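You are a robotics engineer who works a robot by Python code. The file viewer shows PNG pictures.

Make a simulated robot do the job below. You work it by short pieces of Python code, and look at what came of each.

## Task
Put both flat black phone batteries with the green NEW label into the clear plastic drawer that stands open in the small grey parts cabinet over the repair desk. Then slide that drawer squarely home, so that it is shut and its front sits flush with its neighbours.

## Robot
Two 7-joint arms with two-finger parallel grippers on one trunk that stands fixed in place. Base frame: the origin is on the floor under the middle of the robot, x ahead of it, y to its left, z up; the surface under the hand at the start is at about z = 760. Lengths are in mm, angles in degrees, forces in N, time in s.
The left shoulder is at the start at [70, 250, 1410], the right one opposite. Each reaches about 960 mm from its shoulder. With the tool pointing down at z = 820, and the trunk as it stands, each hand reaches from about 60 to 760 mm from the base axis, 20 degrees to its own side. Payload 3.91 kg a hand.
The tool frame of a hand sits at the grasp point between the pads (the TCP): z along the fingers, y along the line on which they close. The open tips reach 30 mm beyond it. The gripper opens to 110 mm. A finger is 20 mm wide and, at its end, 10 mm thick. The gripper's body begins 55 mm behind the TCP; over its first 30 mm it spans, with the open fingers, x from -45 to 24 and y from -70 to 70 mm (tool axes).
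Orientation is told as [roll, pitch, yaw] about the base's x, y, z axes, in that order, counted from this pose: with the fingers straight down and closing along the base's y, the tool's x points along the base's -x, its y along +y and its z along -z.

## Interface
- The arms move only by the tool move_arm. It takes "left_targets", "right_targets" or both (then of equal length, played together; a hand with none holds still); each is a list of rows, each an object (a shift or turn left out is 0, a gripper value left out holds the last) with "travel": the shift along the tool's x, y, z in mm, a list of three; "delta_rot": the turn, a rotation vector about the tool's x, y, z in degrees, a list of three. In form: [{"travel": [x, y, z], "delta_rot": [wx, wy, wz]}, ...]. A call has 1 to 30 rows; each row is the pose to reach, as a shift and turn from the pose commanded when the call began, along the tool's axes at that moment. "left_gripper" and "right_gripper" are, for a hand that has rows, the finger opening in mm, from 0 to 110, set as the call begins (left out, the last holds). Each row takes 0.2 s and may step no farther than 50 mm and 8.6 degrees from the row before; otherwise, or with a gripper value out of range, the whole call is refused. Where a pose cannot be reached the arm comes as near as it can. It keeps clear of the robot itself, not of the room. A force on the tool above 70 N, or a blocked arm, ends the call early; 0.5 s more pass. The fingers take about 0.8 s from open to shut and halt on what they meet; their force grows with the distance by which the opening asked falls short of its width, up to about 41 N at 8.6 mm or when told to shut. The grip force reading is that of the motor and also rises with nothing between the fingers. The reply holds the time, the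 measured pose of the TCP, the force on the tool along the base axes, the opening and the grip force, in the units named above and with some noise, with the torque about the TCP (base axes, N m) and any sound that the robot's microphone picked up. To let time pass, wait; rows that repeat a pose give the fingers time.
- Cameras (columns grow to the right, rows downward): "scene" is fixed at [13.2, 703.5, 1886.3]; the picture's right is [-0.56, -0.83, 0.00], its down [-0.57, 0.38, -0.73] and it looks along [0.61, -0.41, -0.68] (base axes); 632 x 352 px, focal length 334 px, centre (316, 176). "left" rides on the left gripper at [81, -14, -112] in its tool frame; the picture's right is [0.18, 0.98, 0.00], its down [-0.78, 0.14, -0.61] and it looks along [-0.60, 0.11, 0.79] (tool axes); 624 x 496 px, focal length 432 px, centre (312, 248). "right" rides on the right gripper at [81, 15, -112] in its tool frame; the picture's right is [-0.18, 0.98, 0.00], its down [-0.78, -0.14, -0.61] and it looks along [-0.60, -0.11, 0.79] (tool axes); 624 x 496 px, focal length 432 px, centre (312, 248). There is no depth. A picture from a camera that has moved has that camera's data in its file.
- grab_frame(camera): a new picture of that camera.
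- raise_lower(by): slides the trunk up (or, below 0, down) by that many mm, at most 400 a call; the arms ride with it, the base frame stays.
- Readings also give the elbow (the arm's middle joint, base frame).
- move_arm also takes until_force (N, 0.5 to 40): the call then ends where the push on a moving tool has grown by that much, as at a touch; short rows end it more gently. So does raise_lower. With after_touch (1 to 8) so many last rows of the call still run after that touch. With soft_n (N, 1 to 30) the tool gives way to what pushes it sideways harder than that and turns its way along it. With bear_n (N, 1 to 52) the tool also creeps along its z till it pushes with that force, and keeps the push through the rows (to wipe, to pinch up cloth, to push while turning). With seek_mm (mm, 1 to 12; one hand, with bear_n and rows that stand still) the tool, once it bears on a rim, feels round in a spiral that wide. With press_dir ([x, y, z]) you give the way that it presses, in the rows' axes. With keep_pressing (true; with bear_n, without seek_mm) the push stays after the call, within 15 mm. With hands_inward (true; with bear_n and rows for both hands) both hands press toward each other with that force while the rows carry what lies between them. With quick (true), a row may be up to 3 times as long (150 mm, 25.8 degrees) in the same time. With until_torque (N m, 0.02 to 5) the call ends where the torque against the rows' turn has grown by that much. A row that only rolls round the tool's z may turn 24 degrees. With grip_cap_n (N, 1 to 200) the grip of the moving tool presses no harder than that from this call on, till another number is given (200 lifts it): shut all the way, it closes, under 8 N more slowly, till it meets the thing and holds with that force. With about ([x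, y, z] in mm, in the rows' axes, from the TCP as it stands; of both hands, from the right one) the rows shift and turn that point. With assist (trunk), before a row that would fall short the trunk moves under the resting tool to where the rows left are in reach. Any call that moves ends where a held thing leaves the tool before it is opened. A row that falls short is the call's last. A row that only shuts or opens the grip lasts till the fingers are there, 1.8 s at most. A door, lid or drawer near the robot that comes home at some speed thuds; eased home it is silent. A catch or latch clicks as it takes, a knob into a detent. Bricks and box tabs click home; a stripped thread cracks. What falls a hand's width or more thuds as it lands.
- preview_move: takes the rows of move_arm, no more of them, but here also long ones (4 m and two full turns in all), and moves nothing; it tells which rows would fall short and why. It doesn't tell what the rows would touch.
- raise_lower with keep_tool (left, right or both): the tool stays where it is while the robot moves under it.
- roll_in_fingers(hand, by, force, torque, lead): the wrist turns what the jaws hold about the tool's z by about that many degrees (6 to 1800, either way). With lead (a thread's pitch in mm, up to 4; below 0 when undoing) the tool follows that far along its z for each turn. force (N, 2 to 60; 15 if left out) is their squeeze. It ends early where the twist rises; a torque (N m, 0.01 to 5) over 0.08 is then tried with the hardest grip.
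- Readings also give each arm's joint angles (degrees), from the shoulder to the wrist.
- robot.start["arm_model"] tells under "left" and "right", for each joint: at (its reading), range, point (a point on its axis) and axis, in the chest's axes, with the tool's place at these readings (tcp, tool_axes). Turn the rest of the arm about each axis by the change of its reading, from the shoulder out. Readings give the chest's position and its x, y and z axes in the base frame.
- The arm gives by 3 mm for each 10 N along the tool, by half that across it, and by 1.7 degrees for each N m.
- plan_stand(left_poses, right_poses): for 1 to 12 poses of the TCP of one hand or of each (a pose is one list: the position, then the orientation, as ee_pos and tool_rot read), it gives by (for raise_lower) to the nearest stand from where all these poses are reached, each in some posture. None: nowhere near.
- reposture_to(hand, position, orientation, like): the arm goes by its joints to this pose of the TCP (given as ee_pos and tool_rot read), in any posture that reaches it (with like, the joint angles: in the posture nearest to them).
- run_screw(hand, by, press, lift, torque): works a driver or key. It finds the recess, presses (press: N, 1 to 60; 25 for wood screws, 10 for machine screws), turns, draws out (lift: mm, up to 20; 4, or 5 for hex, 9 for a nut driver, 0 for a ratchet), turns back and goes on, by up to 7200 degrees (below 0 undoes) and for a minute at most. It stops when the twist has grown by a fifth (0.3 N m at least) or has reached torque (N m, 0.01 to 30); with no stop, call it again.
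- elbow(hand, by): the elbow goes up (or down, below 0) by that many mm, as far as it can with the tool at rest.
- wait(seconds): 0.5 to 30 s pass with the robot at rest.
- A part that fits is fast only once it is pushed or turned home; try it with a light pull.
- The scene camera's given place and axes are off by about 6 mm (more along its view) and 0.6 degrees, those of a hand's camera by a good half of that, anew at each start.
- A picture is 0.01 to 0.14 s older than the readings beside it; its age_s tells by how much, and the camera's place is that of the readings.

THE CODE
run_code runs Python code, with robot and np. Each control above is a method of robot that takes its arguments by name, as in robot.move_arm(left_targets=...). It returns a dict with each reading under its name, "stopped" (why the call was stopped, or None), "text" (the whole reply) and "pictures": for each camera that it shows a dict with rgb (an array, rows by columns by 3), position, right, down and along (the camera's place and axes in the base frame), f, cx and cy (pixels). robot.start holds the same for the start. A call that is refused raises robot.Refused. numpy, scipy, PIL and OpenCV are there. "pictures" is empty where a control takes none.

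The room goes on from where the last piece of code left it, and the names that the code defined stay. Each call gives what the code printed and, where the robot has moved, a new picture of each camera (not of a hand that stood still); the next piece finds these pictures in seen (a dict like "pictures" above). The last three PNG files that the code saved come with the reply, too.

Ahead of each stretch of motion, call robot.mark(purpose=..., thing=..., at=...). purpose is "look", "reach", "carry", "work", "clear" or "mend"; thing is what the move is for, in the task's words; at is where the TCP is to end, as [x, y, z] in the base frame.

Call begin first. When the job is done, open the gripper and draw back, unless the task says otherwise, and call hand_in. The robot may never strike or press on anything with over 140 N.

Request:
begin()

```text
The code runs in /workdir/runs/start0.
time: 0.0
left_ee_pos: [339.6, 507.6, 1559.8]
left_tool_rot: [-0.1, -0.1, 0.0]
left_contact_force: [-0.9, 0.2, -0.9]
left_moment: [0.0, 0.01, 0.02]
left_grip_width: 110.2
left_gripper_force: 0.0
left_joint angles: [24.1, 122.8, 5.2, 104.9, 129.4, -109.4, 16.2]
left_elbow: [-1.4, 586.6, 1616.0]
right_ee_pos: [499.2, 42.7, 1526.7]
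right_tool_rot: [0.0, -0.1, 0.0]
right_contact_force: [-0.3, 0.4, -0.1]
right_moment: [-0.01, 0.02, 0.02]
right_grip_width: 110.0
right_gripper_force: 0.1
right_joint angles: [113.6, 9.2, -72.8, 83.8, -67.5, 111.8, -97.5]
right_elbow: [429.4, -298.2, 1575.1]
trunk travel left (down, up): [-845.0, 95.0]
chest position: [4.2, 2.9, 1408.8]
chest axes: [[1.0, -0.0002, -0.0028], [0.0002, 1.0, -0.0018], [0.0028, 0.0018, 1.0]]
at 0 s; pictures: scene, right, left
```

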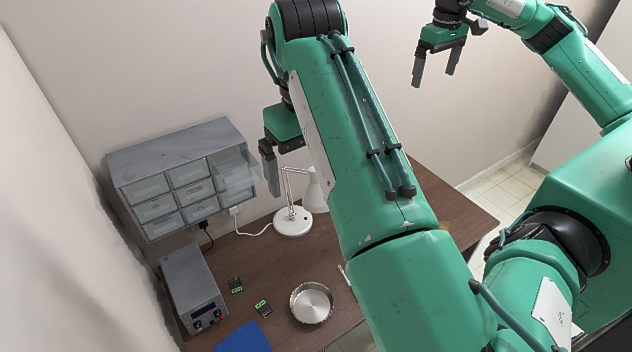

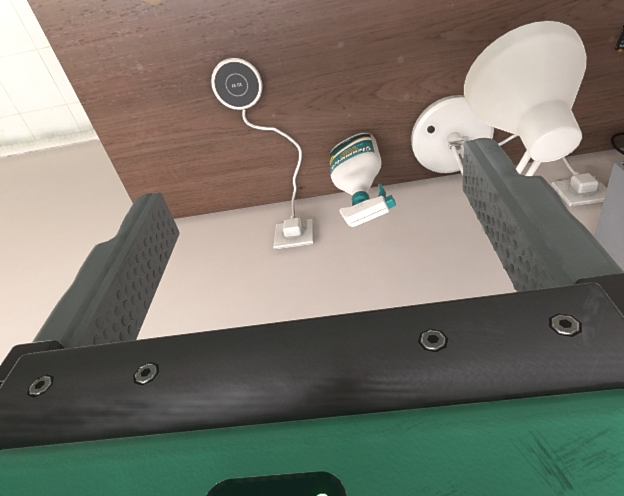

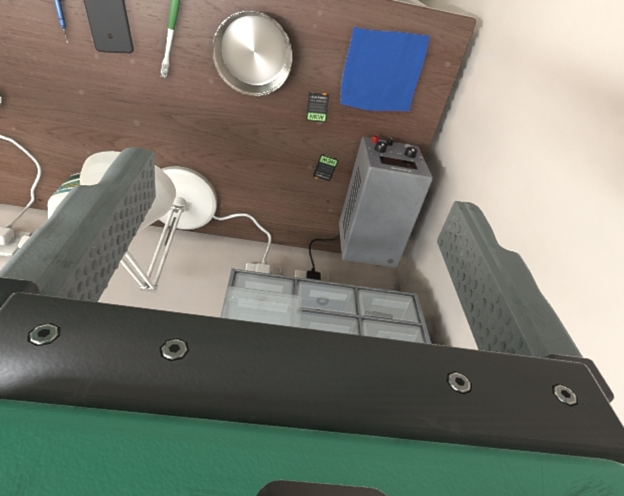

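```python
from PIL import Image
import json
S=robot.start
print(S.keys())
for k,p in S['pictures'].items():
    print(k,{a:(b if a!='rgb' else b.shape) for a,b in p.items()})
print(S['arm_model'])
def crop(p,box,s,name):
    im=Image.fromarray(np.asarray(p['rgb']).astype(np.uint8)).crop(box)
    im=im.resize((im.width*s,im.height*s),Image.BICUBIC); im.save(name)
P0=S['pictures']
crop(P0['scene'],(90,100,350,352),4,'a.png')
crop(P0['left'],(200,60,460,360),4,'b.png')
```

```text
dict_keys(['stopped', 'text', 'time', 'left_ee_pos', 'left_tool_rot', 'left_contact_force', 'left_moment', 'left_grip_width', 'left_gripper_force', 'left_joint angles', 'left_elbow', 'right_ee_pos', 'right_tool_rot', 'right_contact_force', 'right_moment', 'right_grip_width', 'right_gripper_force', 'right_joint angles', 'right_elbow', 'trunk travel left (down, up)', 'chest position', 'chest axes', 'pictures', 'arm_model'])
scene {'position': array([  13.2,  703.5, 1886.3]), 'right': array([-0.5574, -0.8302,  0.    ]), 'down': array([-0.5672,  0.3808, -0.7302]), 'along': array([ 0.6062, -0.4071, -0.6832]), 'f': 333.5, 'cx': 316.0, 'cy': 176.0, 'age_s': 0.046, 'rgb': (352, 632, 3)}
right {'position': array([ 416.9,   56.3, 1639.5]), 'right': array([1.789e-01, 9.839e-01, 9.000e-04]), 'down': array([ 0.7749, -0.1415,  0.616 ]), 'along': array([ 0.6062, -0.1095, -0.7877]), 'f': 431.7, 'cx': 312.0, 'cy': 248.0, 'age_s': 0.042, 'rgb': (496, 624, 3)}
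left {'position': array([ 256.9,  490.9, 1671.9]), 'right': array([-1.785e-01,  9.840e-01,  6.000e-04]), 'down': array([0.7748, 0.1401, 0.6165]), 'along': array([ 0.6065,  0.1105, -0.7873]), 'f': 431.7, 'cx': 312.0, 'cy': 248.0, 'age_s': 0.024, 'rgb': (496, 624, 3)}
{'left': {'at': [24.07, 122.78, 5.21, 104.89, 129.42, -109.36, 16.19], 'range': [[-66.0, 170.0], [-23.0, 147.0], [-147.0, 147.0], [2.0, 144.0], [-164.0, 164.0], [-115.0, 115.0], [-172.0, 172.0]], 'point': [[66.1, 171.9, 0.8], [66.1, 247.5, 1.0], [39.4, 348.3, 60.4], [-5.3, 582.4, 208.6], [102.0, 567.1, 260.3], [329.6, 500.6, 344.6], [329.9, 500.8, 289.6]], 'axis': [[0.0, -1.0, -0.0018], [0.9119, -0.0007, 0.4104], [0.2222, -0.8399, -0.4952], [0.4265, 0.5404, -0.7253], [-0.9044, 0.2642, -0.335], [-0.279, -0.9603, -0.004], [-0.0047, -0.0028, 1.0]], 'slides': [False, False, False, False, False, False, False], 'tcp': [330.5, 501.2, 154.6], 'tool_axes': [[-1.0, 0.0003, -0.0047], [0.0003, 1.0, 0.0028], [0.0047, 0.0028, -1.0]]}, 'right': {'at': [113.57, 9.2, -72.79, 83.76, -67.53, 111.81, -97.47], 'range': [[-66.0, 170.0], [-23.0, 147.0], [-147.0, 147.0], [2.0, 144.0], [-164.0, 164.0], [-115.0, 115.0], [-172.0, 172.0]], 'point': [[66.1, -176.9, 0.2], [66.1, -252.5, 0.1], [174.5, -271.8, 47.7], [428.0, -297.9, 165.5], [460.0, -194.3, 217.1], [489.9, 37.0, 311.5], [490.1, 37.2, 256.5]], 'axis': [[0.0, -1.0, -0.0018], [0.4024, 0.0016, -0.9155], [0.9037, -0.1605, 0.3969], [-0.4277, -0.2937, 0.8549], [0.1188, 0.9193, 0.3752], [-0.9915, 0.1299, -0.0044], [0.0049, 0.0033, -1.0]], 'slides': [False, False, False, False, False, False, False], 'tcp': [490.8, 37.6, 121.5], 'tool_axes': [[-1.0, -0.0001, -0.0049], [-0.0001, 1.0, 0.0033], [0.0049, 0.0033, -1.0]]}}
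at 0 s; pictures: a.png, b.png
```

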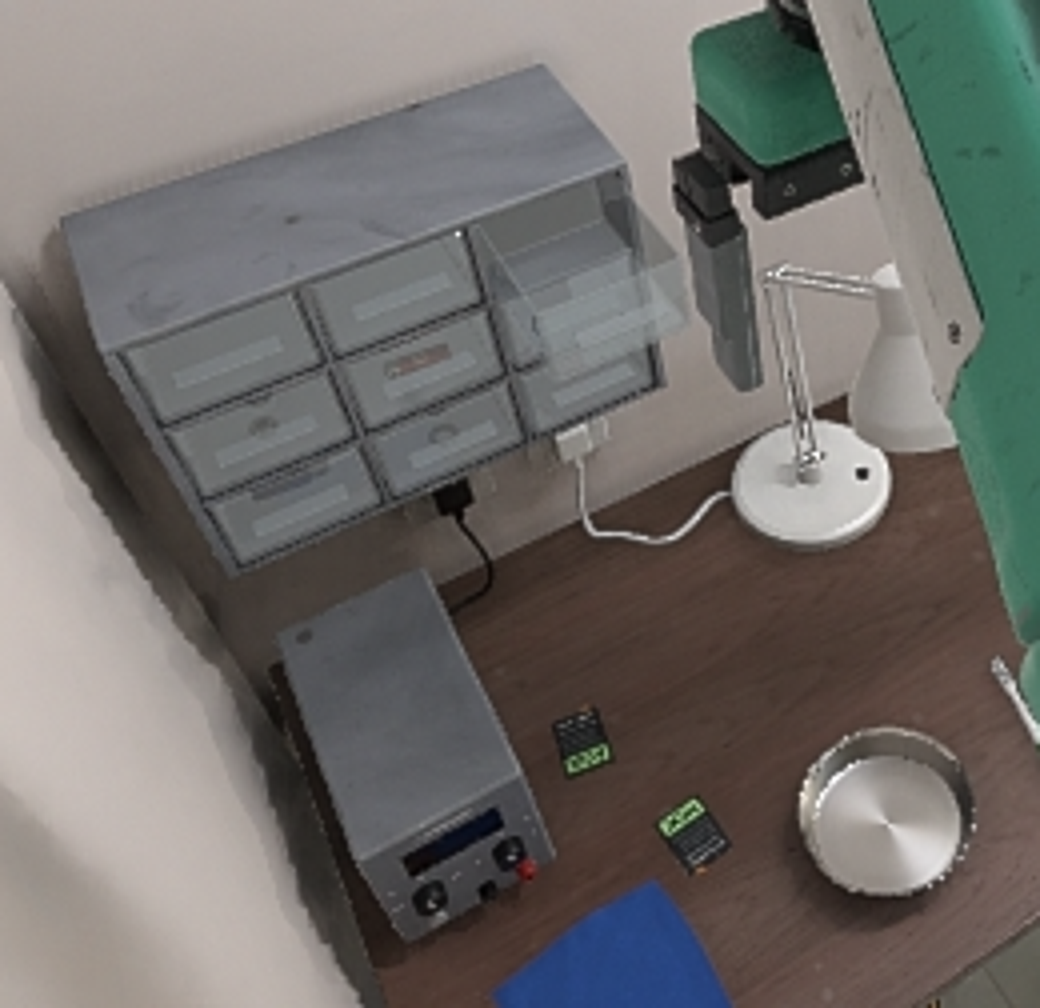

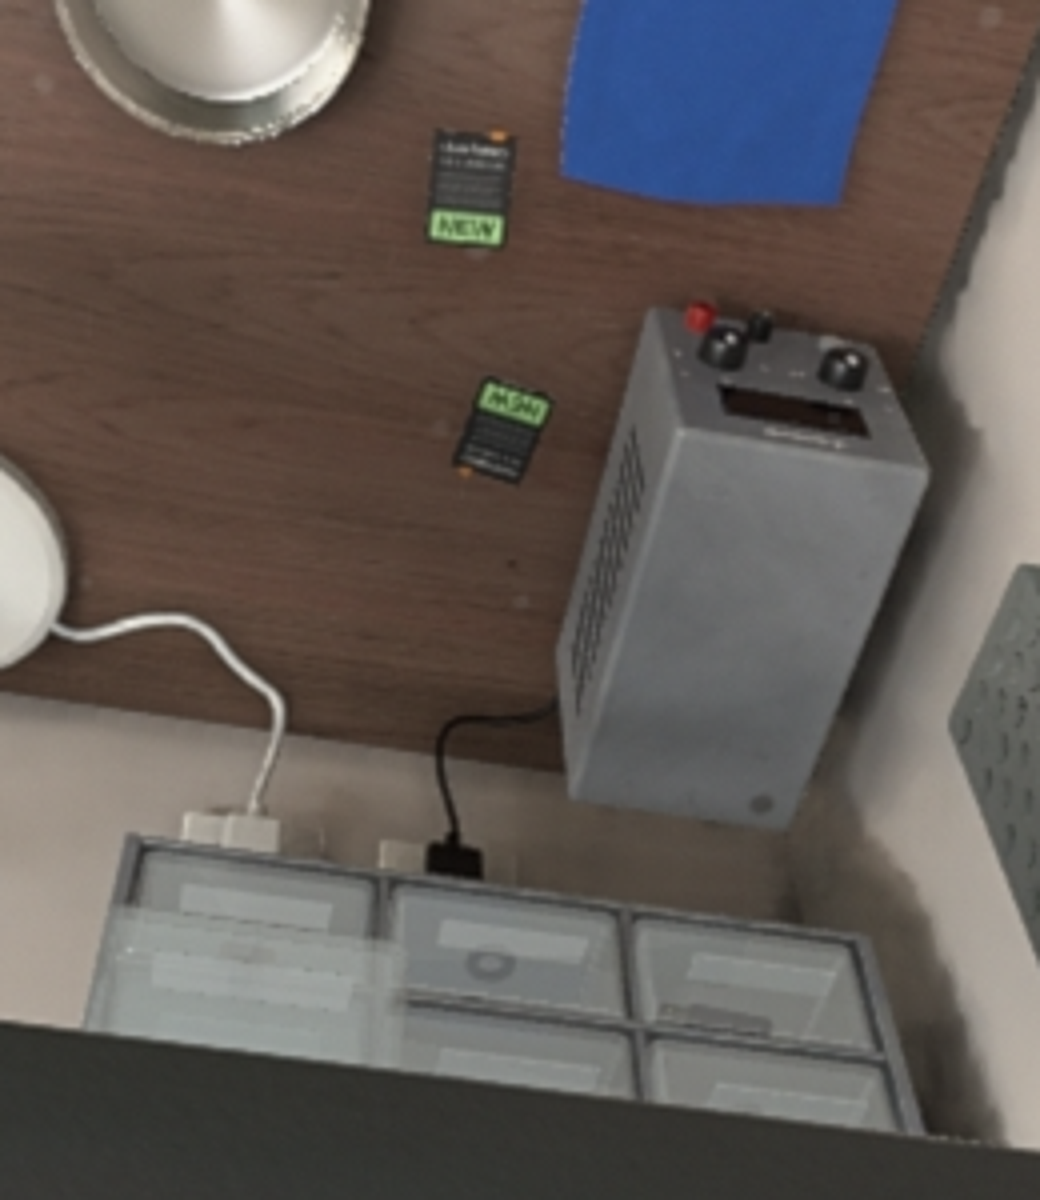

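```python
from scipy.spatial.transform import Rotation as Rot
def ray(p,u,v):
    d=np.array(p['along'])+np.array(p['right'])*(u-p['cx'])/p['f']+np.array(p['down'])*(v-p['cy'])/p['f']
    return np.array(p['position'],float),d/np.linalg.norm(d)
def onz(p,u,v,z,ax=2):
    o,d=ray(p,u,v); return o+d*(z-o[ax])/d[ax]
def tri(*obs):
    A=np.zeros((3,3));b=np.zeros(3);rs=[]
    for p,u,v in obs:
        o,d=ray(p,u,v);M=np.eye(3)-np.outer(d,d);A+=M;b+=M@o;rs.append((o,M))
    x=np.linalg.solve(A,b)
    return x.round(1),[round(float(np.linalg.norm(M@(x-o))),1) for o,M in rs]
def proj(p,X):
    d=np.array(X,float)-p['position']; z=d@p['along']
    return np.array([p['cx']+p['f']*(d@p['right'])/z,p['cy']+p['f']*(d@p['down'])/z])
sc,L0,R0=P0['scene'],P0['left'],P0['right']
s=lambda x,y:(sc,90+x/4,100+y/4)
l=lambda x,y:(L0,200+x/4,60+y/4)
print('batA',tri(s(695,833),l(470,187)),onz(*s(695,833),764),onz(*l(470,187),764))
print('batB',tri(s(582,742),l(503,431)),onz(*s(582,742),764),onz(*l(503,431),764))
print('cab bottom left',tri(s(233,577),l(868,935)))
print('cab bottom right',tri(s(665,385),l(128,835)))
print('psu top FL',tri(s(360,858),l(927,470)))
print('psu top FR',tri(s(522,776),l(680,430)))
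print('psu top BR',tri(s(424,569),l(572,795)))
print('psu top BL',tri(s(279,635),l(790,827)))
print('psu bottom FR',tri(s(553,858),l(650,308)))
def avg(cam,n=8):
    fr=[robot.grab_frame(camera=cam)['pictures'][cam] for i in range(n)]
    p=dict(fr[-1]); p['rgb']=np.mean([f['rgb'].astype(float) for f in fr],0); return p
scA=avg('scene'); LA=avg('left')
crop(scA,(190,120,290,220),10,'a.png')
crop(LA,(210,250,330,350),9,'b.png')
crop(LA,(280,80,370,200),9,'c.png')
```

```text
batA (array([580.7, 558.7, 730.2]), [11.0, 11.0]) [553.84093663 558.10261787 764.        ] [578.85335653 561.76565213 764.        ]
batB (array([717.2, 605.7, 737.2]), [12.5, 12.5]) [687.48256804 604.18196608 764.        ] [716.73176492 607.47003952 764.        ]
cab bottom left (array([ 782.7,  791.6, 1069.1]), [9.7, 9.7])
cab bottom right (array([ 779. ,  439. , 1071.9]), [10.3, 10.3])
psu top FL (array([616.6, 795.8, 908.8]), [9.8, 9.8])
psu top FR (array([619.7, 671.1, 898.3]), [12.3, 12.3])
psu top BR (array([835.8, 666.6, 923.5]), [12.2, 12.2])
psu top BL (array([830.7, 789.7, 931.8]), [11.7, 11.7])
psu bottom FR (array([627.2, 672.5, 738. ]), [11.5, 11.5])
at 0 s; pictures: a.png, b.png, c.png
```

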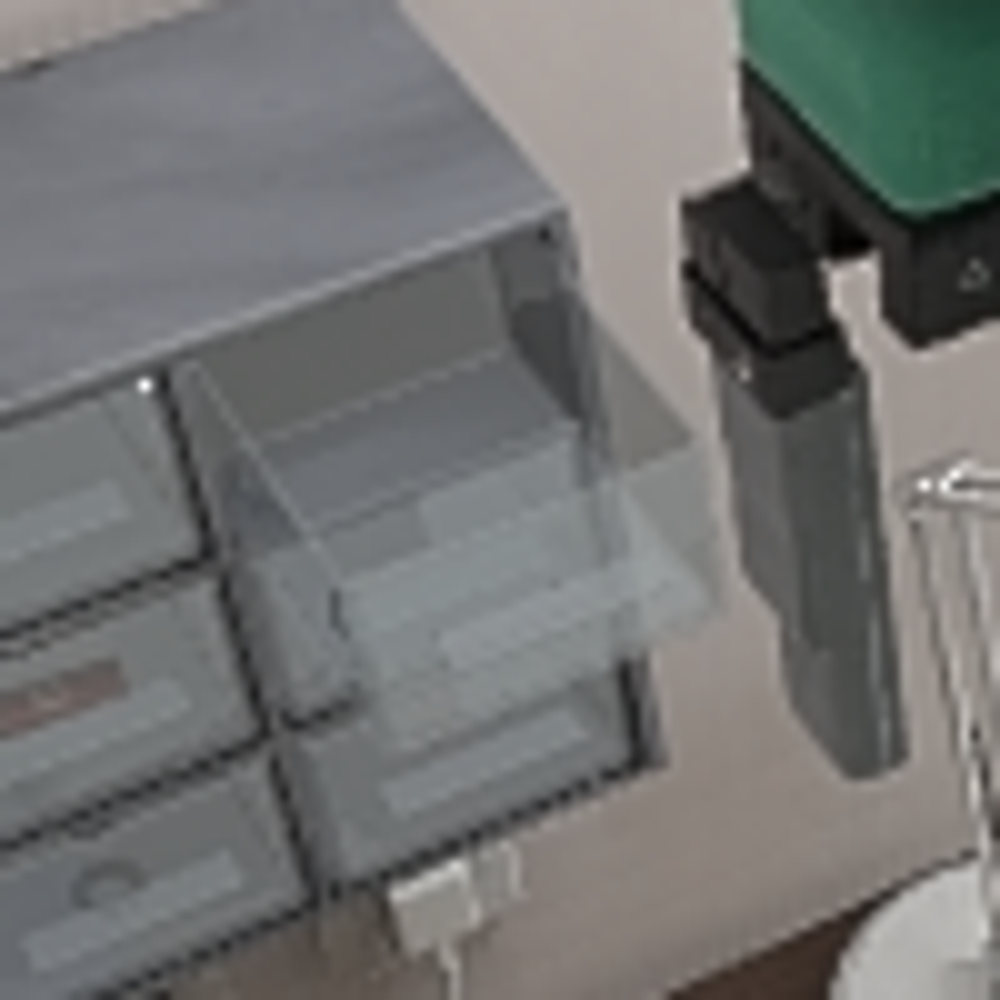

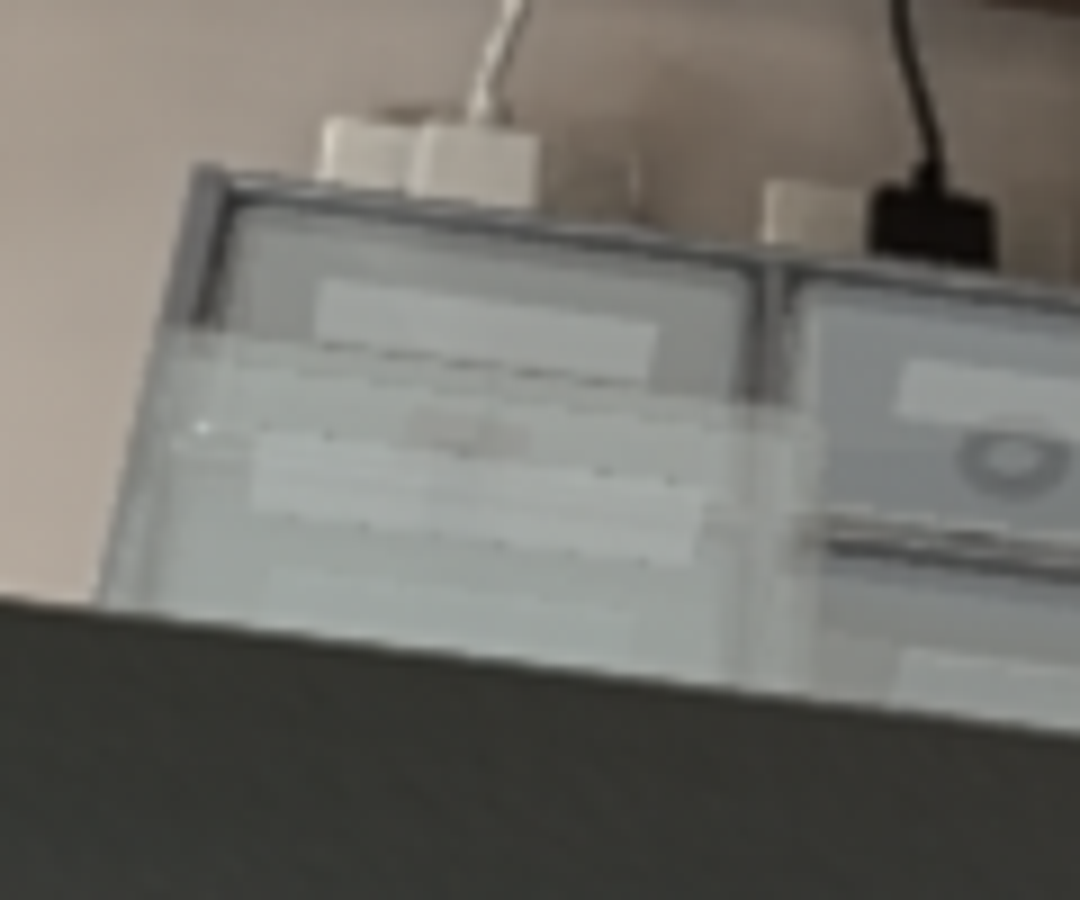

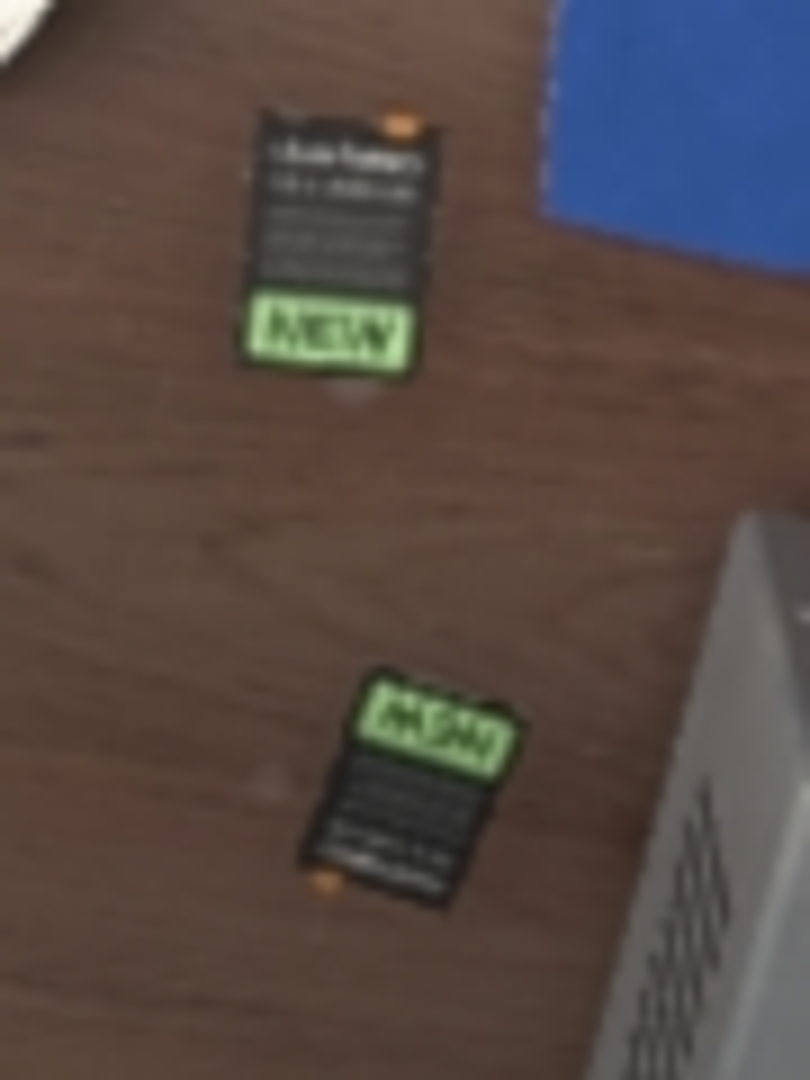

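```python
RA=avg('right')
def toolR(rpy):
    return Rot.from_euler('xyz',rpy,degrees=True).as_matrix()@np.diag([-1.,1,-1])
RL=toolR(S['left_tool_rot']); pL=np.array(S['left_ee_pos'])
def intool(p,R,t):
    q=dict(p); q['position']=R.T@(p['position']-t)
    for k in('right','down','along'): q[k]=R.T@p[k]
    return q
Lt=intool(LA,RL,pL); print({k:Lt[k] for k in('position','right','down','along')})
for uv in[(15,293),(580,360)]: print('plate',onz(Lt,*uv,-55))
for uv in[(153,150),(127,148),(455,202),(472,203),(437,240),(156,195)]: print('tip',onz(Lt,*uv,30))
c=lambda x,y:(LA,280+x/9,80+y/9)
for n,cs in(('A',[(260,108),(441,118),(419,381),(236,368)]),('B',[(369,664),(530,713),(451,912),(296,864)])):
    q=np.array([onz(*c(*k),765) for k in cs]); print(n,q.round(1),q.mean(0),np.linalg.norm(q-np.roll(q,1,0),axis=1))
crop(scA,(240,0,500,250),4,'a.png')
crop(RA,(400,0,624,280),4,'b.png')
crop(LA,(0,80,280,320),4,'c.png')
```

```text
{'position': array([  82.50422273,  -16.89587749, -112.21484998]), 'right': array([ 0.17849868,  0.98399691, -0.00262894]), 'down': array([-0.77587481,  0.13902615, -0.61539036]), 'along': array([-0.60512498,  0.11187577,  0.78816328])}
plate [ 18.74824732 -60.29827482 -55.        ]
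plate [ 19.01633686  52.36083143 -55.        ]
tip [  6.75420612 -60.08893338  30.        ]
tip [  5.90671962 -69.09232312  30.        ]
tip [ 5.24524421 53.64068014 30.        ]
tip [ 5.98046426 60.29414278 30.        ]
tip [-13.46730174  53.28854031  30.        ]
tip [-11.96518038 -59.78601814  30.        ]
A [[551.2 538.3 765. ]
 [546.  579.9 765. ]
 [608.6 587.4 765. ]
 [613.3 543.4 765. ]] [579.79137195 562.25579717 765.        ] [62.30756994 41.94897214 63.07637153 44.27987242]
B [[683.5 589.7 765. ]
 [689.5 632.8 765. ]
 [749.5 624.6 765. ]
 [742.8 581.7 765. ]] [716.35136273 607.21433919 765.        ] [59.79119721 43.46845078 60.53284816 43.43107615]
at 0 s; pictures: a.png, b.png, c.png
```

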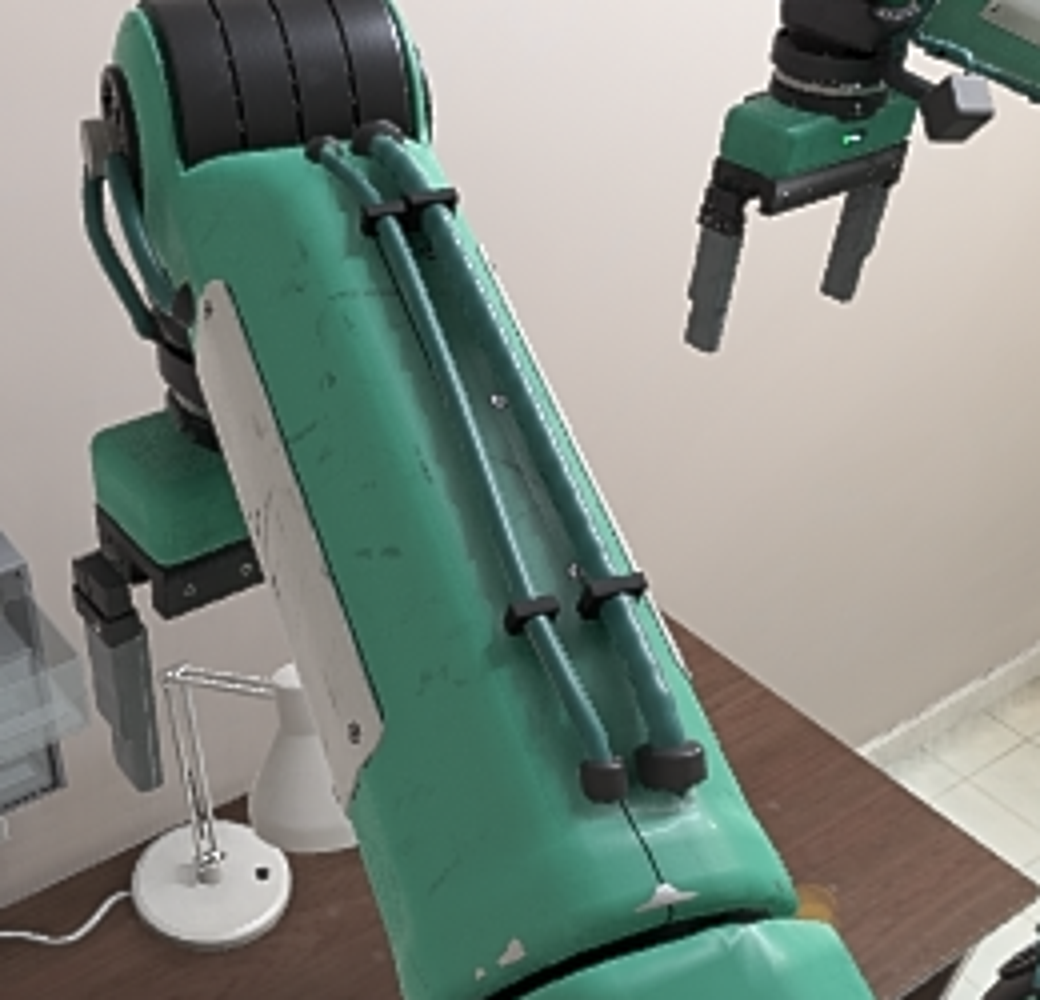

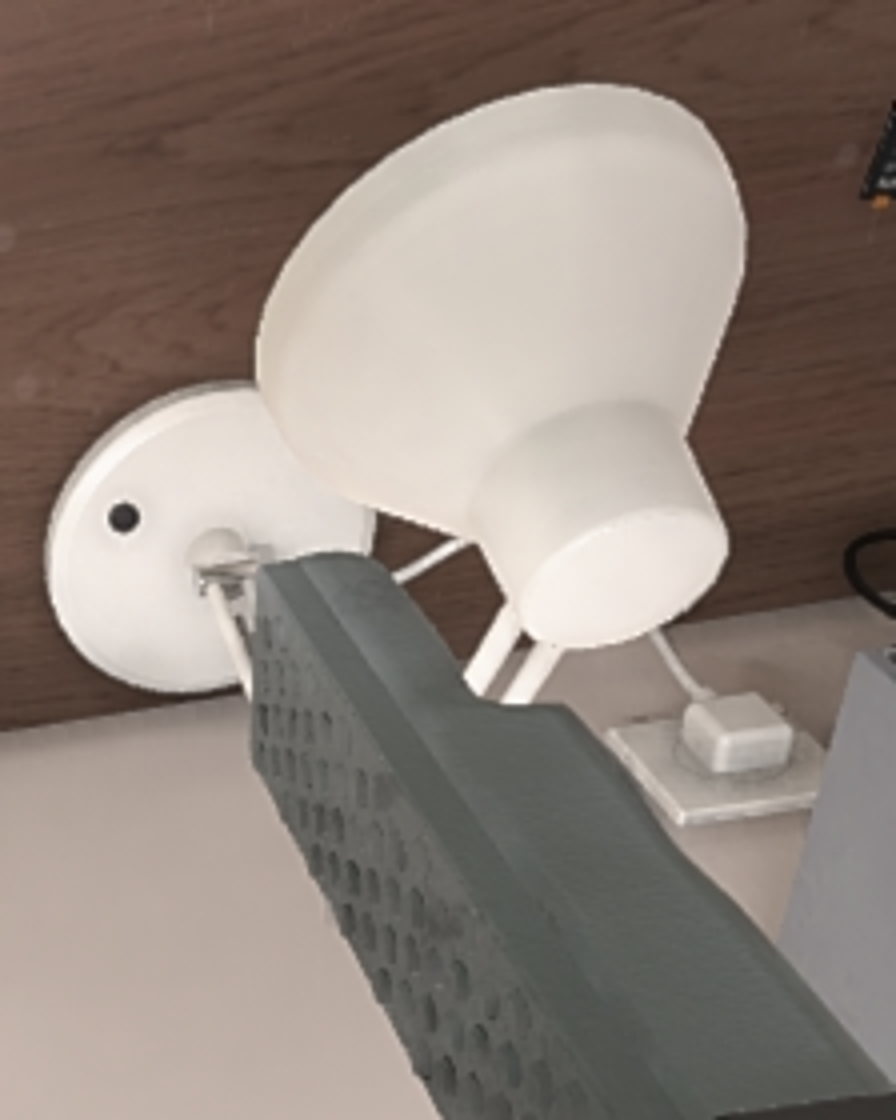

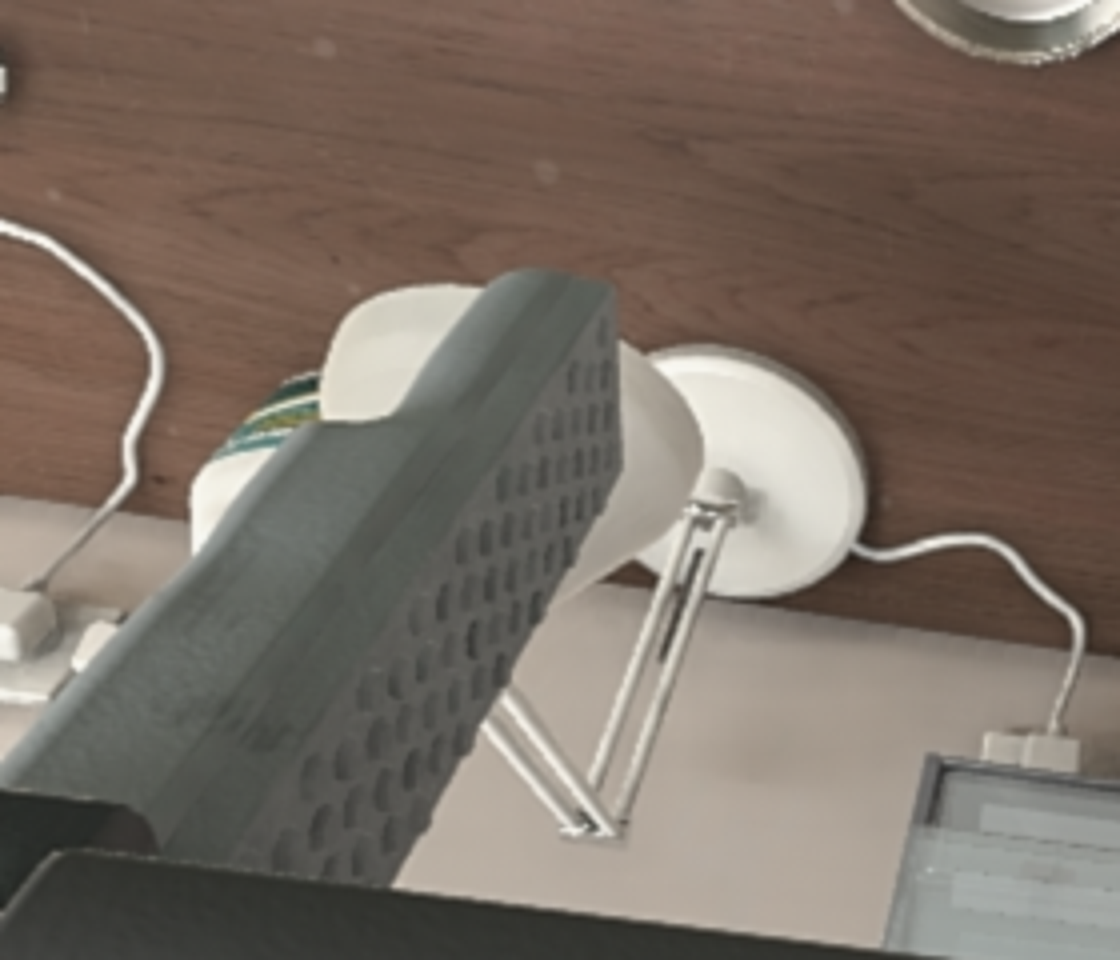

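```python
from scipy.optimize import least_squares
def adj(p,d):
    q=dict(p); M=np.array([p['right'],p['down'],p['along']]).T
    q['position']=p['position']+M@d[:3]
    M2=M@Rot.from_rotvec(np.radians(d[3:6])).as_matrix()
    q['right'],q['down'],q['along']=M2.T; return q
s_=lambda x,y:('s',90+x/4,100+y/4); l_=lambda x,y:('l',200+x/4,60+y/4)
s2=lambda x,y:('s',240+x/4,y/4); r2=lambda x,y:('r',400+x/4,y/4); l2=lambda x,y:('l',x/4,80+y/4)
pts={
'A':([s_(695,833),l_(470,187)],765),
'B':([s_(582,742),l_(503,431)],765),
'Btab':([s_(587,710),l_(465,472),r2(881,202)],765),
'cbl':([s_(233,577),l_(868,935)],None),
'cbr':([s_(665,385),l_(128,835),r2(860,652)],None),
'pFL':([s_(360,858),l_(927,470)],None),
'pFR':([s_(522,776),l_(680,430)],None),
'pBR':([s_(424,569),l_(572,795)],None),
'pBL':([s_(279,635),l_(790,827)],None),
'pdot':([s_(304,636),l_(762,803)],None),
'red':([s_(527,870),l_(700,315)],None),
'btn':([s2(262,874),r2(123,517)],None),
'lampelbow':([s2(172,677),l2(592,832)],None),
'bowl':([s_(888,826),('l',254.5,49.5)],None),
'spot':([l2(546,172),r2(4,238)],760),
}
RR=toolR(S['right_tool_rot']); pR=np.array(S['right_ee_pos'])
known=[(pL+RL@[0,60,30],s2(143,785)),(pR+RR@[0,60,30],s2(703,346)),(pR+RR@[0,-60,30],s2(836,296)),
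 (pL+RL@[10,-55,30],l2(612,284)),(pL+RL@[-10,-55,30],l2(622,468)),(pL+RL@[10,55,30],('l',455,202)),(pL+RL@[-10,55,30],('l',437,240))]
names=[n for n in pts if n!='spot']
def cams(x): return {'s':adj(scA,x[:6]),'l':adj(LA,x[6:12]),'r':adj(RA,x[12:18])}
C=cams(np.zeros(18))
X0=np.array([tri(*[(C[c],u,v) for c,u,v in pts[n][0]])[0] for n in names])
def res(x):
    C=cams(x); X=x[19:].reshape(-1,3); r=[]
    for n,P in zip(names,X):
        for c,u,v in pts[n][0]: r+=list((proj(C[c],P)-[u,v])/0.6)
        if pts[n][1]: r.append((P[2]-pts[n][1]-x[18])/0.5)
    for P,(c,u,v) in known: r+=list((proj(C[c],P)-[u,v])/(1.5 if c=='s' else 3))
    r+=list(x[:6]/[5,5,8,.6,.6,.6])+list(x[6:12]/[3,3,4,.35,.35,.35])+list(x[12:18]/[3,3,4,.35,.35,.35])+[x[18]/4]
    return np.array(r)
o=least_squares(res,np.r_[np.zeros(19),X0.ravel()],loss='soft_l1')
np.set_printoptions(suppress=True,precision=2,linewidth=150)
print(o.cost,o.x[:19]); 
for n,P in zip(names,o.x[19:].reshape(-1,3)): print(n,P)
print(res(o.x))
C=cams(o.x)
print('lamp top',tri((C['s'],*s2(292,672)[1:]),(C['r'],*r2(625,577)[1:])))
```

```text
6.978833549655718 [-3.83 -2.02  2.99  0.31 -0.56  0.01  3.27 -1.65  2.43  0.4   0.19  0.09  0.18  0.73  0.72 -0.26 -0.01  0.16  0.14]
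A [569.58 566.55 765.16]
B [705.51 612.4  765.14]
Btab [734.54 595.49 765.14]
cbl [ 789.99  800.12 1063.86]
cbr [ 790.95  444.27 1061.99]
pFL [612.45 799.11 921.41]
pFR [615.5  676.55 913.55]
pBR [842.38 674.6  919.55]
pBL [836.74 798.16 928.2 ]
pdot [830.63 781.51 918.67]
red [606.82 699.56 790.53]
btn [821.45 236.55 778.1 ]
lampelbow [ 928.64  269.03 1000.02]
bowl [477.64 425.85 777.15]
[-0.13  0.53 -0.27  0.15  0.03  0.05 -0.33  0.15 -0.13 -0.02 -0.24 -0.77  0.13 -0.78  0.05  0.18 -0.01  0.23  0.44 -0.01  0.31  0.3   0.56 -0.
  0.44 -0.03 -0.08  0.35  0.33  0.06  0.3  -1.04 -0.73 -0.15 -0.66 -0.1  -0.14 -0.01 -0.11 -0.05 -0.08 -0.   -0.06  0.26  0.39  0.01  0.31  0.05
  0.03  0.01  0.04  0.02  0.02  0.01  0.01 -0.26 -0.49  0.01 -0.28  0.22  0.05  0.07  0.09 -0.36 -0.83 -0.07  0.38  0.19  0.17  0.35 -0.21  0.23
  0.8  -0.04 -1.16 -0.29  0.23 -0.77 -0.4   0.37  0.52 -0.93  0.02  1.09 -0.55  0.61  1.16  0.55  0.25  0.06  0.24  0.18 -0.74 -0.02  0.46  0.04]
lamp top (array([ 671.7,  286.2, 1197.7]), [3.9, 3.9])
at 0 s; pictures: none, as the robot has not moved
```

```python
Cs,Cl=C['s'],C['l']; dS=o.x[:6].copy(); dL=o.x[6:12].copy()
s3=lambda x,y:(Cs,190+x/10,120+y/10); l3=lambda x,y:(Cl,210+x/9,250+y/9)
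s1=lambda x,y:(Cs,90+x/4,100+y/4)
print('top FR',onz(*s3(567,203),790.5,0),'top FL',onz(*s1(103,349),790.5,0))
zt=onz(*s3(567,203),790.5,0)[2]
print('top BR',onz(*s1(542,64),zt),'top BL',onz(*s1(62,218),zt))
print('slot TL',onz(*s3(168,362),790.5,0),'slot BL',onz(*s3(218,560),790.5,0))
print('front bottom R',tri(s3(722,605),l3(165,325)),'front bottom L',tri(s3(385,765),l3(820,410)))
print('handle R',tri(s3(700,590),l3(250,435)),'handle L',tri(s3(450,672),l3(705,485)))
for xf in(690,700,710):
    print(xf,[onz(*s3(*k),xf,0) for k in[(692,440),(340,595),(722,605),(385,765)]])
for n,ps in dict(A=[[570,566,791,0,0,8]],A90=[[570,566,791,0,0,98]],B=[[706,612,791,0,0,82]],B0=[[706,612,791,0,0,-8]],D=[[745,505,1240,0,0,0],[745,505,1330,0,0,0]],D2=[[745,505,1240,0,0,90],[745,505,1330,0,0,90]],
   AD=[[570,566,791,0,0,8],[745,505,1240,0,0,0],[745,505,1310,0,0,0]],BD=[[706,612,791,0,0,82],[745,505,1240,0,0,0],[745,505,1310,0,0,0]]).items():
    print(n,robot.plan_stand(left_poses=ps)['text'])
```

```text
top FR [ 790.5   442.28 1299.71] top FL [ 790.5   798.41 1302.61]
top BR [ 948.66  443.65 1299.71] top BL [ 951.24  798.92 1299.71]
slot TL [ 790.5   564.47 1295.52] slot BL [ 790.5   566.83 1221.37]
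front bottom R (array([ 679.6,  455.3, 1228.6]), [2.4, 2.4]) front bottom L (array([ 685.1,  558.3, 1220.2]), [0.5, 0.5])
handle R (array([ 654.8,  471.8, 1268.2]), [2.2, 2.2]) handle L (array([ 668.6,  538.7, 1257.9]), [1.4, 1.4])
690 [array([ 690.  ,  453.41, 1285.2 ]), array([ 690.  ,  557.23, 1280.99]), array([ 690.  ,  452.39, 1221.76]), array([ 690.  ,  557.34, 1216.05])]
700 [array([ 700.  ,  449.66, 1276.26]), array([ 700.  ,  555.04, 1271.99]), array([ 700.  ,  448.63, 1211.87]), array([ 700.  ,  555.14, 1206.08])]
710 [array([ 710.  ,  445.92, 1267.32]), array([ 710.  ,  552.84, 1262.99]), array([ 710.  ,  444.88, 1201.99]), array([ 710.  ,  552.95, 1196.11])]
A by: -300.0
A90 by: -300.0
B by: -400.0
B0 by: -400.0
D by: 0.0
D2 by: 0.0
AD by: 0.0
BD by: None
at 0 s; pictures: scene
```

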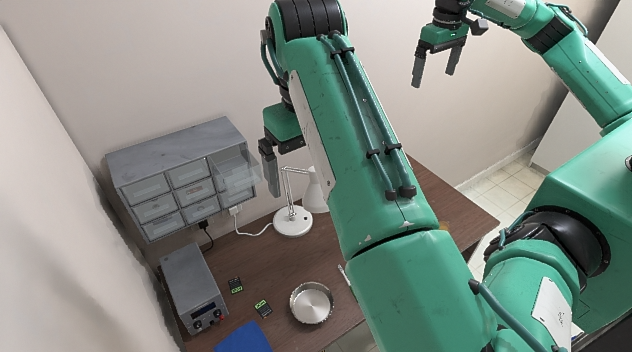

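```python
from scipy.interpolate import CubicSpline, PchipInterpolator
last=S
def cur(): return np.array(last['left_ee_pos'],float),np.array(last['left_tool_rot'],float)
def rows_for(poses,base=None):
    p0,r0=base if base is not None else cur(); R0=toolR(r0); out=[]
    for q in poses:
        out.append({'travel':[float(v) for v in R0.T@(np.array(q[:3])-p0)],
                    'delta_rot':[float(v) for v in Rot.from_matrix(R0.T@toolR(q[3:6])).as_rotvec(degrees=True)]})
    return out
def path(wps,vmax=44,n=None,start=None,ease=True):
    W=np.array([np.r_[cur()] if start is None else start]+[list(w) for w in wps],float)
    wt=np.array([1,1,1,5.8,5.8,5.8])
    d=np.r_[0,np.cumsum([max(np.linalg.norm((a-b)[:3]),np.linalg.norm(((a-b)*wt)[3:]),1e-3) for a,b in zip(W[1:],W[:-1])])]
    f=PchipInterpolator(d,W); tt=np.linspace(0,d[-1],600); Q=f(tt)
    dq=np.diff(Q,axis=0); sl=np.r_[0,np.cumsum(np.maximum(np.linalg.norm(dq[:,:3],axis=1),5.8*np.linalg.norm(dq[:,3:],axis=1)))]
    if n is None:
        n=2
        while True:
            v=np.minimum(1,np.minimum(np.arange(n)+.7,n-np.arange(n)-.3)/2.7) if ease else np.ones(n)
            if v.sum()*vmax>=sl[-1]: break
            n+=1
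    v=np.minimum(1,np.minimum(np.arange(n)+.7,n-np.arange(n)-.3)/2.7) if ease else np.ones(n)
    u=np.cumsum(v)/v.sum()*sl[-1]
    return f(np.interp(u,sl,tt))
def show(r):
    for k in('stopped','time','left_ee_pos','left_tool_rot','left_contact_force','left_moment','left_grip_width','left_gripper_force','left_joint angles','left_elbow','chest position','right_ee_pos'): print(k,r.get(k))
    for ln in r['text'].split('\n'):
        if not ln.startswith(('left_','right_','time','chest','trunk')): print('>>',ln)
def go(poses,**kw):
    global last
    last=robot.move_arm(left_targets=rows_for(poses),**kw); show(last); return last
pp=path([[548,562,960,0,0,7]]); print(len(pp))
print(robot.preview_move(left_targets=rows_for(list(pp)+[[556,565,790,0,0,7],[560,540,1200,0,0,3],[600,510,1370,0,0,0],[730,506,1340,0,0,0],[775,506,1257,0,0,0]]))['text'])
```

```text
17
every row is in reach
at 0 s; pictures: scene
```

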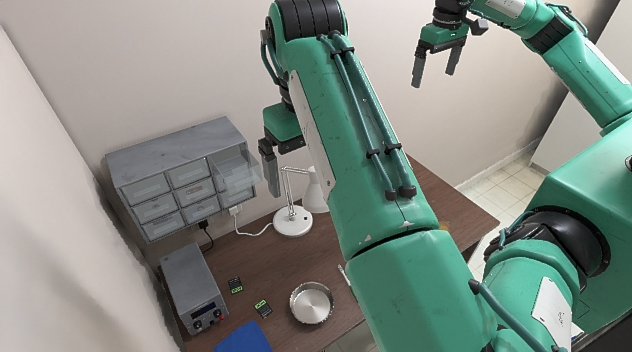

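```python
robot.mark(purpose="reach",thing="first phone battery with the green NEW label",at=[557,565,791])
go(path([[545,562,930,0,0,6]]),left_gripper=64)
L1=avg('left',5); st1=last
crop(L1,(0,0,624,360),2,'a.png')
```

```text
stopped None
time 5.2
left_ee_pos [542.4, 562.1, 930.5]
left_tool_rot [0.0, 0.0, 5.7]
left_contact_force [-0.4, -0.1, 1.2]
left_moment [0.0, -0.03, -0.01]
left_grip_width 63.7
left_gripper_force 0.1
left_joint angles [20.9, 54.0, -26.7, 76.7, 57.5, -81.4, 9.8]
left_elbow [175.9, 568.1, 1188.1]
chest position [5.7, 2.3, 1409.5]
right_ee_pos [499.2, 42.7, 1526.4]
>> left joints allow a turn about the tool's z of: [180.0, -230.0]
at 5 s; pictures: scene, left, a.png
```

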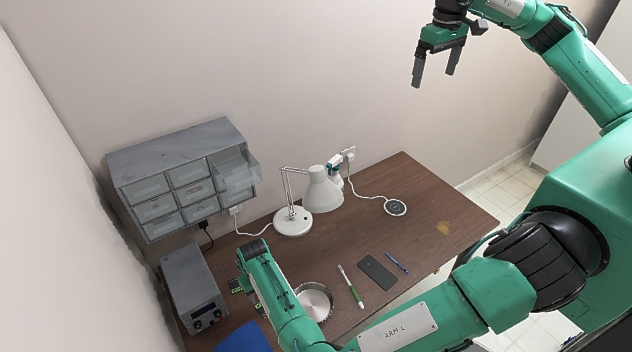

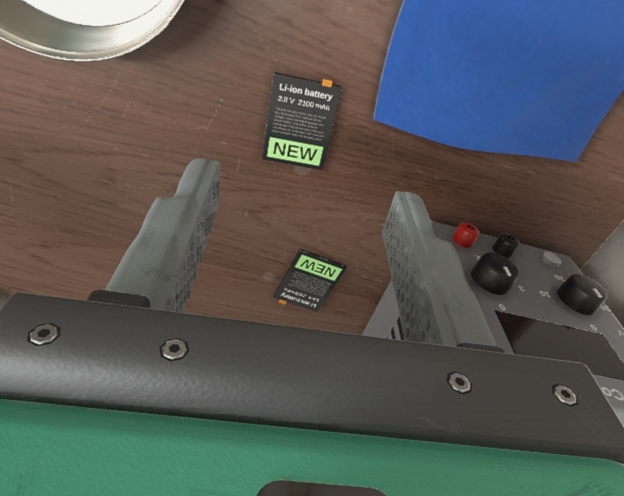

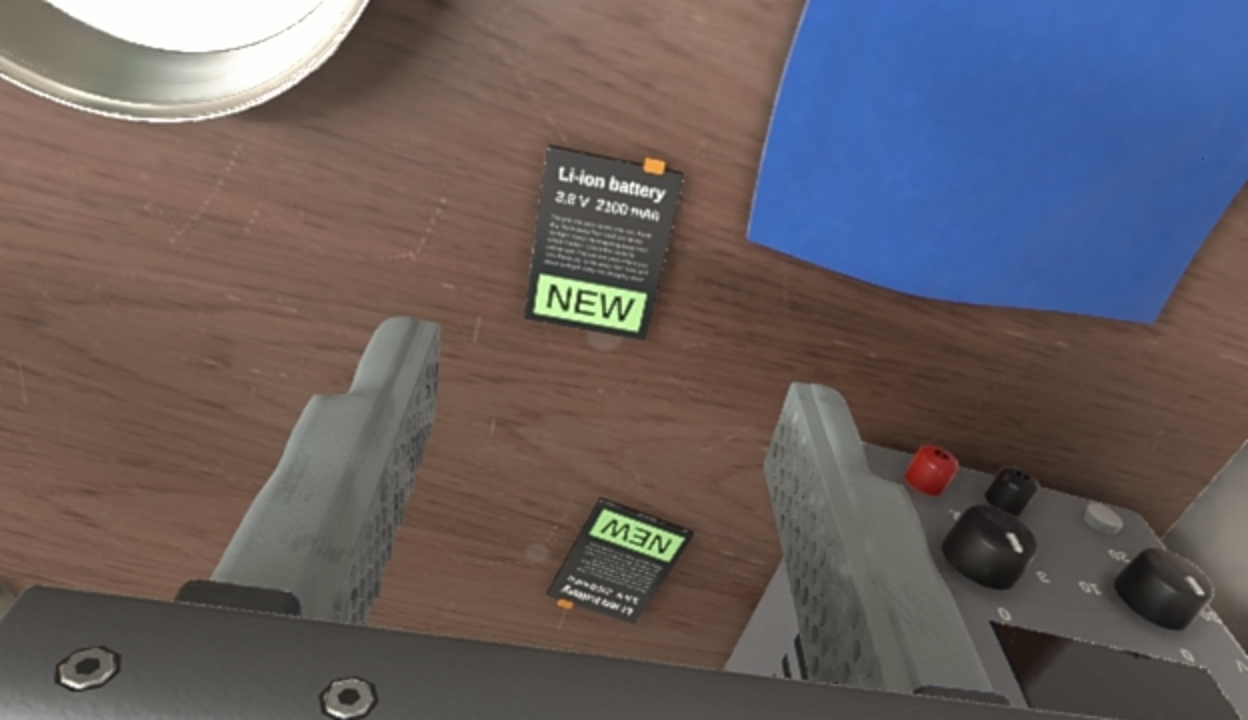

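```python
m=lambda x,y:('l1',x/2,y/2); c_=lambda x,y:('l',280+x/9,80+y/9)
pts['A']=([s_(695,833),l_(470,187),m(602,252)],765)
pts['B']=([s_(582,742),l_(503,431),m(618,563)],765)
pts['Btab'][0].append(m(565,604))
pts['Atab']=([c_(401,124),m(654,165)],765.3)
pts['spotB']=([c_(268,780),m(537,554),r2(847,157)],760)
pts['cloth1']=([c_(540,215),m(747,238),s_(654,880)],None)
pts['cloth2']=([l_(840,204),m(1154,323)],None)
pts['red'][0].append(m(932,470))
pts['knob']=([l_(724,347),m(989,546),s_(509,854)],None)
pts['knob2']=([l_(843,368),m(1164,589),s_(429,899)],None)
pics={'s':scA,'l':LA,'r':RA,'l1':L1}
R1=toolR(st1['left_tool_rot']); p1=np.array(st1['left_ee_pos'])
known+=[(p1+R1@[10,-31.9,30],m(440,324)),(p1+R1@[10,31.9,30],m(792,383)),(p1+R1@[-10,31.9,30],m(764,464))]
def cams(x): return {k:adj(p,{'s':x[:6],'l':x[6:12],'r':x[12:18]}[k[0]]) for k,p in pics.items()}
def solve():
    global names,o,C,dL,dS,PT
    names=[n for n in pts if n!='spot']; C=cams(np.zeros(18))
    X0=np.array([tri(*[(C[c],u,v) for c,u,v in pts[n][0]])[0] for n in names])
    o=least_squares(res,np.r_[np.zeros(19),X0.ravel()],loss='soft_l1')
    print(o.cost,o.x[:19]); C=cams(o.x); dS=o.x[:6]; dL=o.x[6:12]
    PT=dict(zip(names,o.x[19:].reshape(-1,3)))
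    for n,P in PT.items(): print(n,P,[round(float(np.linalg.norm(proj(C[c],P)-[u,v])),1) for c,u,v in pts[n][0]])
    print('known',[(proj(C[c],P)-[u,v]).round(1) for P,(c,u,v) in known])
solve()
for n,cs in(('A',[(548,146),(684,173),(644,338),(525,319)]),('B',[(600,502),(693,533),(636,623),(546,595)])):
    q=np.array([onz(C['l1'],x/2,y/2,765+o.x[18]) for x,y in cs]); e=q-np.roll(q,1,0)
    print(n,q.round(1),q.mean(0),np.linalg.norm(e,axis=1),(np.degrees(np.arctan2(e[:,1],e[:,0]))+45)%90-45)
crop(L1,(250,230,410,350),7,'a.png')
```

```text
12.719687532720112 [-6.2  -2.57  5.36  0.22 -0.29 -0.18  3.75 -0.99  2.61  0.69  0.01  0.04 -0.54  0.55  0.91 -0.16 -0.21 -0.01 -3.23]
A [568.82 564.33 761.8 ] [0.8, 1.1, 0.3]
B [701.59 607.49 761.69] [0.4, 0.8, 0.4]
Btab [731.76 591.13 761.69] [0.4, 0.6, 0.1, 0.2]
cbl [ 786.35  796.54 1062.63] [0.2, 0.1]
cbr [ 789.71  441.49 1058.67] [0.4, 0.2, 0.0]
pFL [608.79 795.18 921.58] [0.3, 0.2]
pFR [611.81 673.11 913.9 ] [0.8, 0.4]
pBR [838.22 670.95 918.52] [0.1, 0.1]
pBL [832.48 794.06 927.07] [0.1, 0.1]
pdot [826.34 777.44 917.64] [0.2, 0.2]
red [602.66 695.58 791.12] [0.1, 0.0, 0.0]
btn [819.37 232.31 775.28] [0.0, 0.0]
lampelbow [927.02 265.68 997.04] [0.4, 0.2]
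bowl [473.45 422.9  779.7 ] [0.2, 0.1]
Atab [537.04 572.8  762.07] [0.1, 0.0]
spotB [709.88 573.   756.86] [0.4, 0.2, 0.2]
cloth1 [550.95 609.17 762.46] [0.5, 0.1, 0.1]
cloth2 [540.97 759.65 759.74] [0.1, 0.0]
knob [602.16 703.2  830.6 ] [0.2, 0.1, 0.0]
knob2 [602.27 768.04 831.43] [0.3, 0.1, 0.3]
known [array([-0.8, -1.4]), array([-0.2,  0.4]), array([0.2, 0.3]), array([ 1.3, -0.4]), array([1. , 2.7]), array([ 0.3, -3. ]), array([-0.4,  1.3]), array([ 1.3, -0.7]), array([-1.3, -2. ]), array([-2. ,  0.9])]
A [[540.7 539.5 761.8]
 [536.9 582.7 761.8]
 [595.5 587.1 761.8]
 [599.9 544.8 761.8]] [568.24 563.52 761.77] [59.49 43.36 58.78 42.58] [5.1  5.08 4.33 6.04]
B [[671.2 591.2 761.8]
 [676.3 633.  761.8]
 [734.2 625.1 761.8]
 [728.4 581.6 761.8]] [702.54 607.7  761.77] [57.99 42.12 58.46 43.91] [-9.51 -6.97 -7.73 -7.65]
at 5 s; pictures: a.png
```

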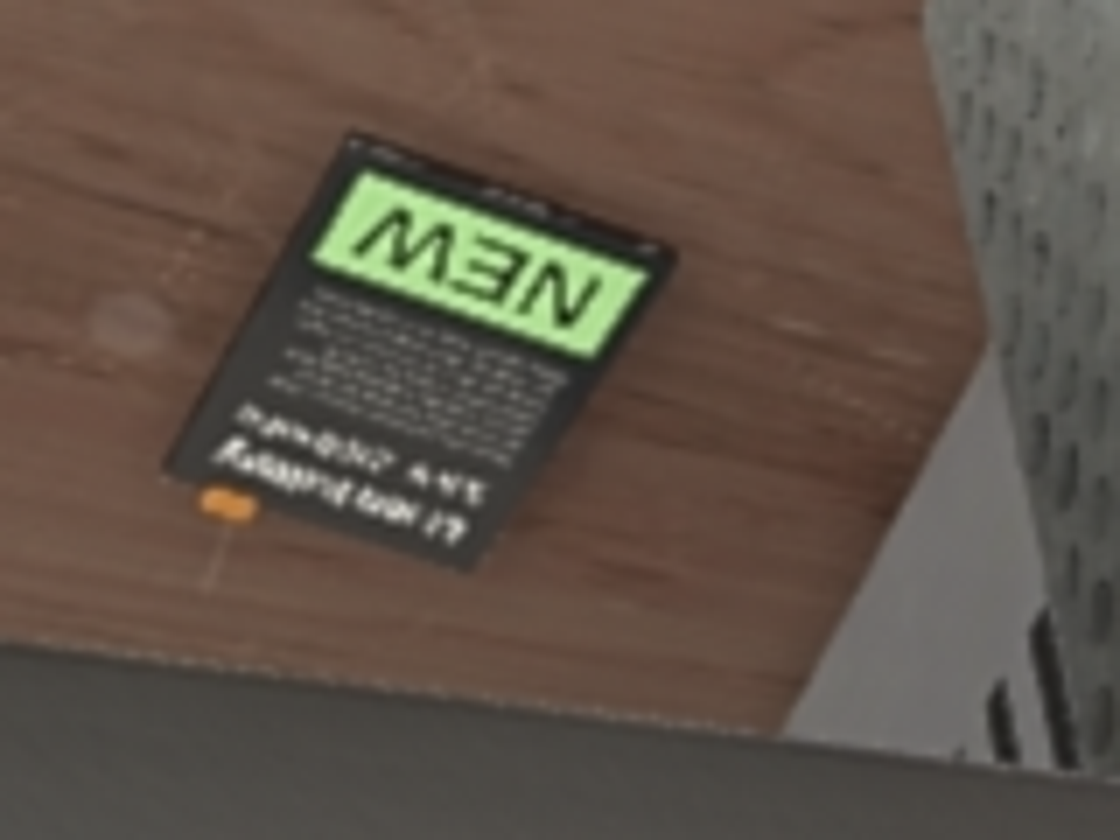

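```python
go(path([[555,562.6,850,0,0,5],[557.5,562.7,799,0,0,5]],vmax=40),left_gripper=58)
L2=avg('left',3); st2=last
c2=adj(L2,dL); print(proj(c2,[540.7,539.5,762]),proj(c2,[536.9,582.7,762]),proj(c2,[595.5,587.1,762]),proj(c2,[599.9,544.8,762]))
crop(L2,(150,80,470,340),4,'a.png')
```

```text
stopped None
time 6.8
left_ee_pos [557.3, 562.8, 800.0]
left_tool_rot [-0.2, 0.1, 5.2]
left_contact_force [-0.2, 0.6, -0.1]
left_moment [-0.01, 0.01, 0.0]
left_grip_width 57.7
left_gripper_force 0.1
left_joint angles [25.6, 41.4, -30.7, 52.0, 52.1, -68.4, -1.3]
left_elbow [217.5, 506.8, 1142.5]
chest position [6.0, 2.1, 1409.6]
right_ee_pos [499.1, 42.7, 1526.4]
>> left joints allow a turn about the tool's z of: [170.0, -220.0]
[252.29 130.67] [368.95 151.15] [333.48 269.97] [239.13 257.64]
at 7 s; pictures: scene, left, a.png
```

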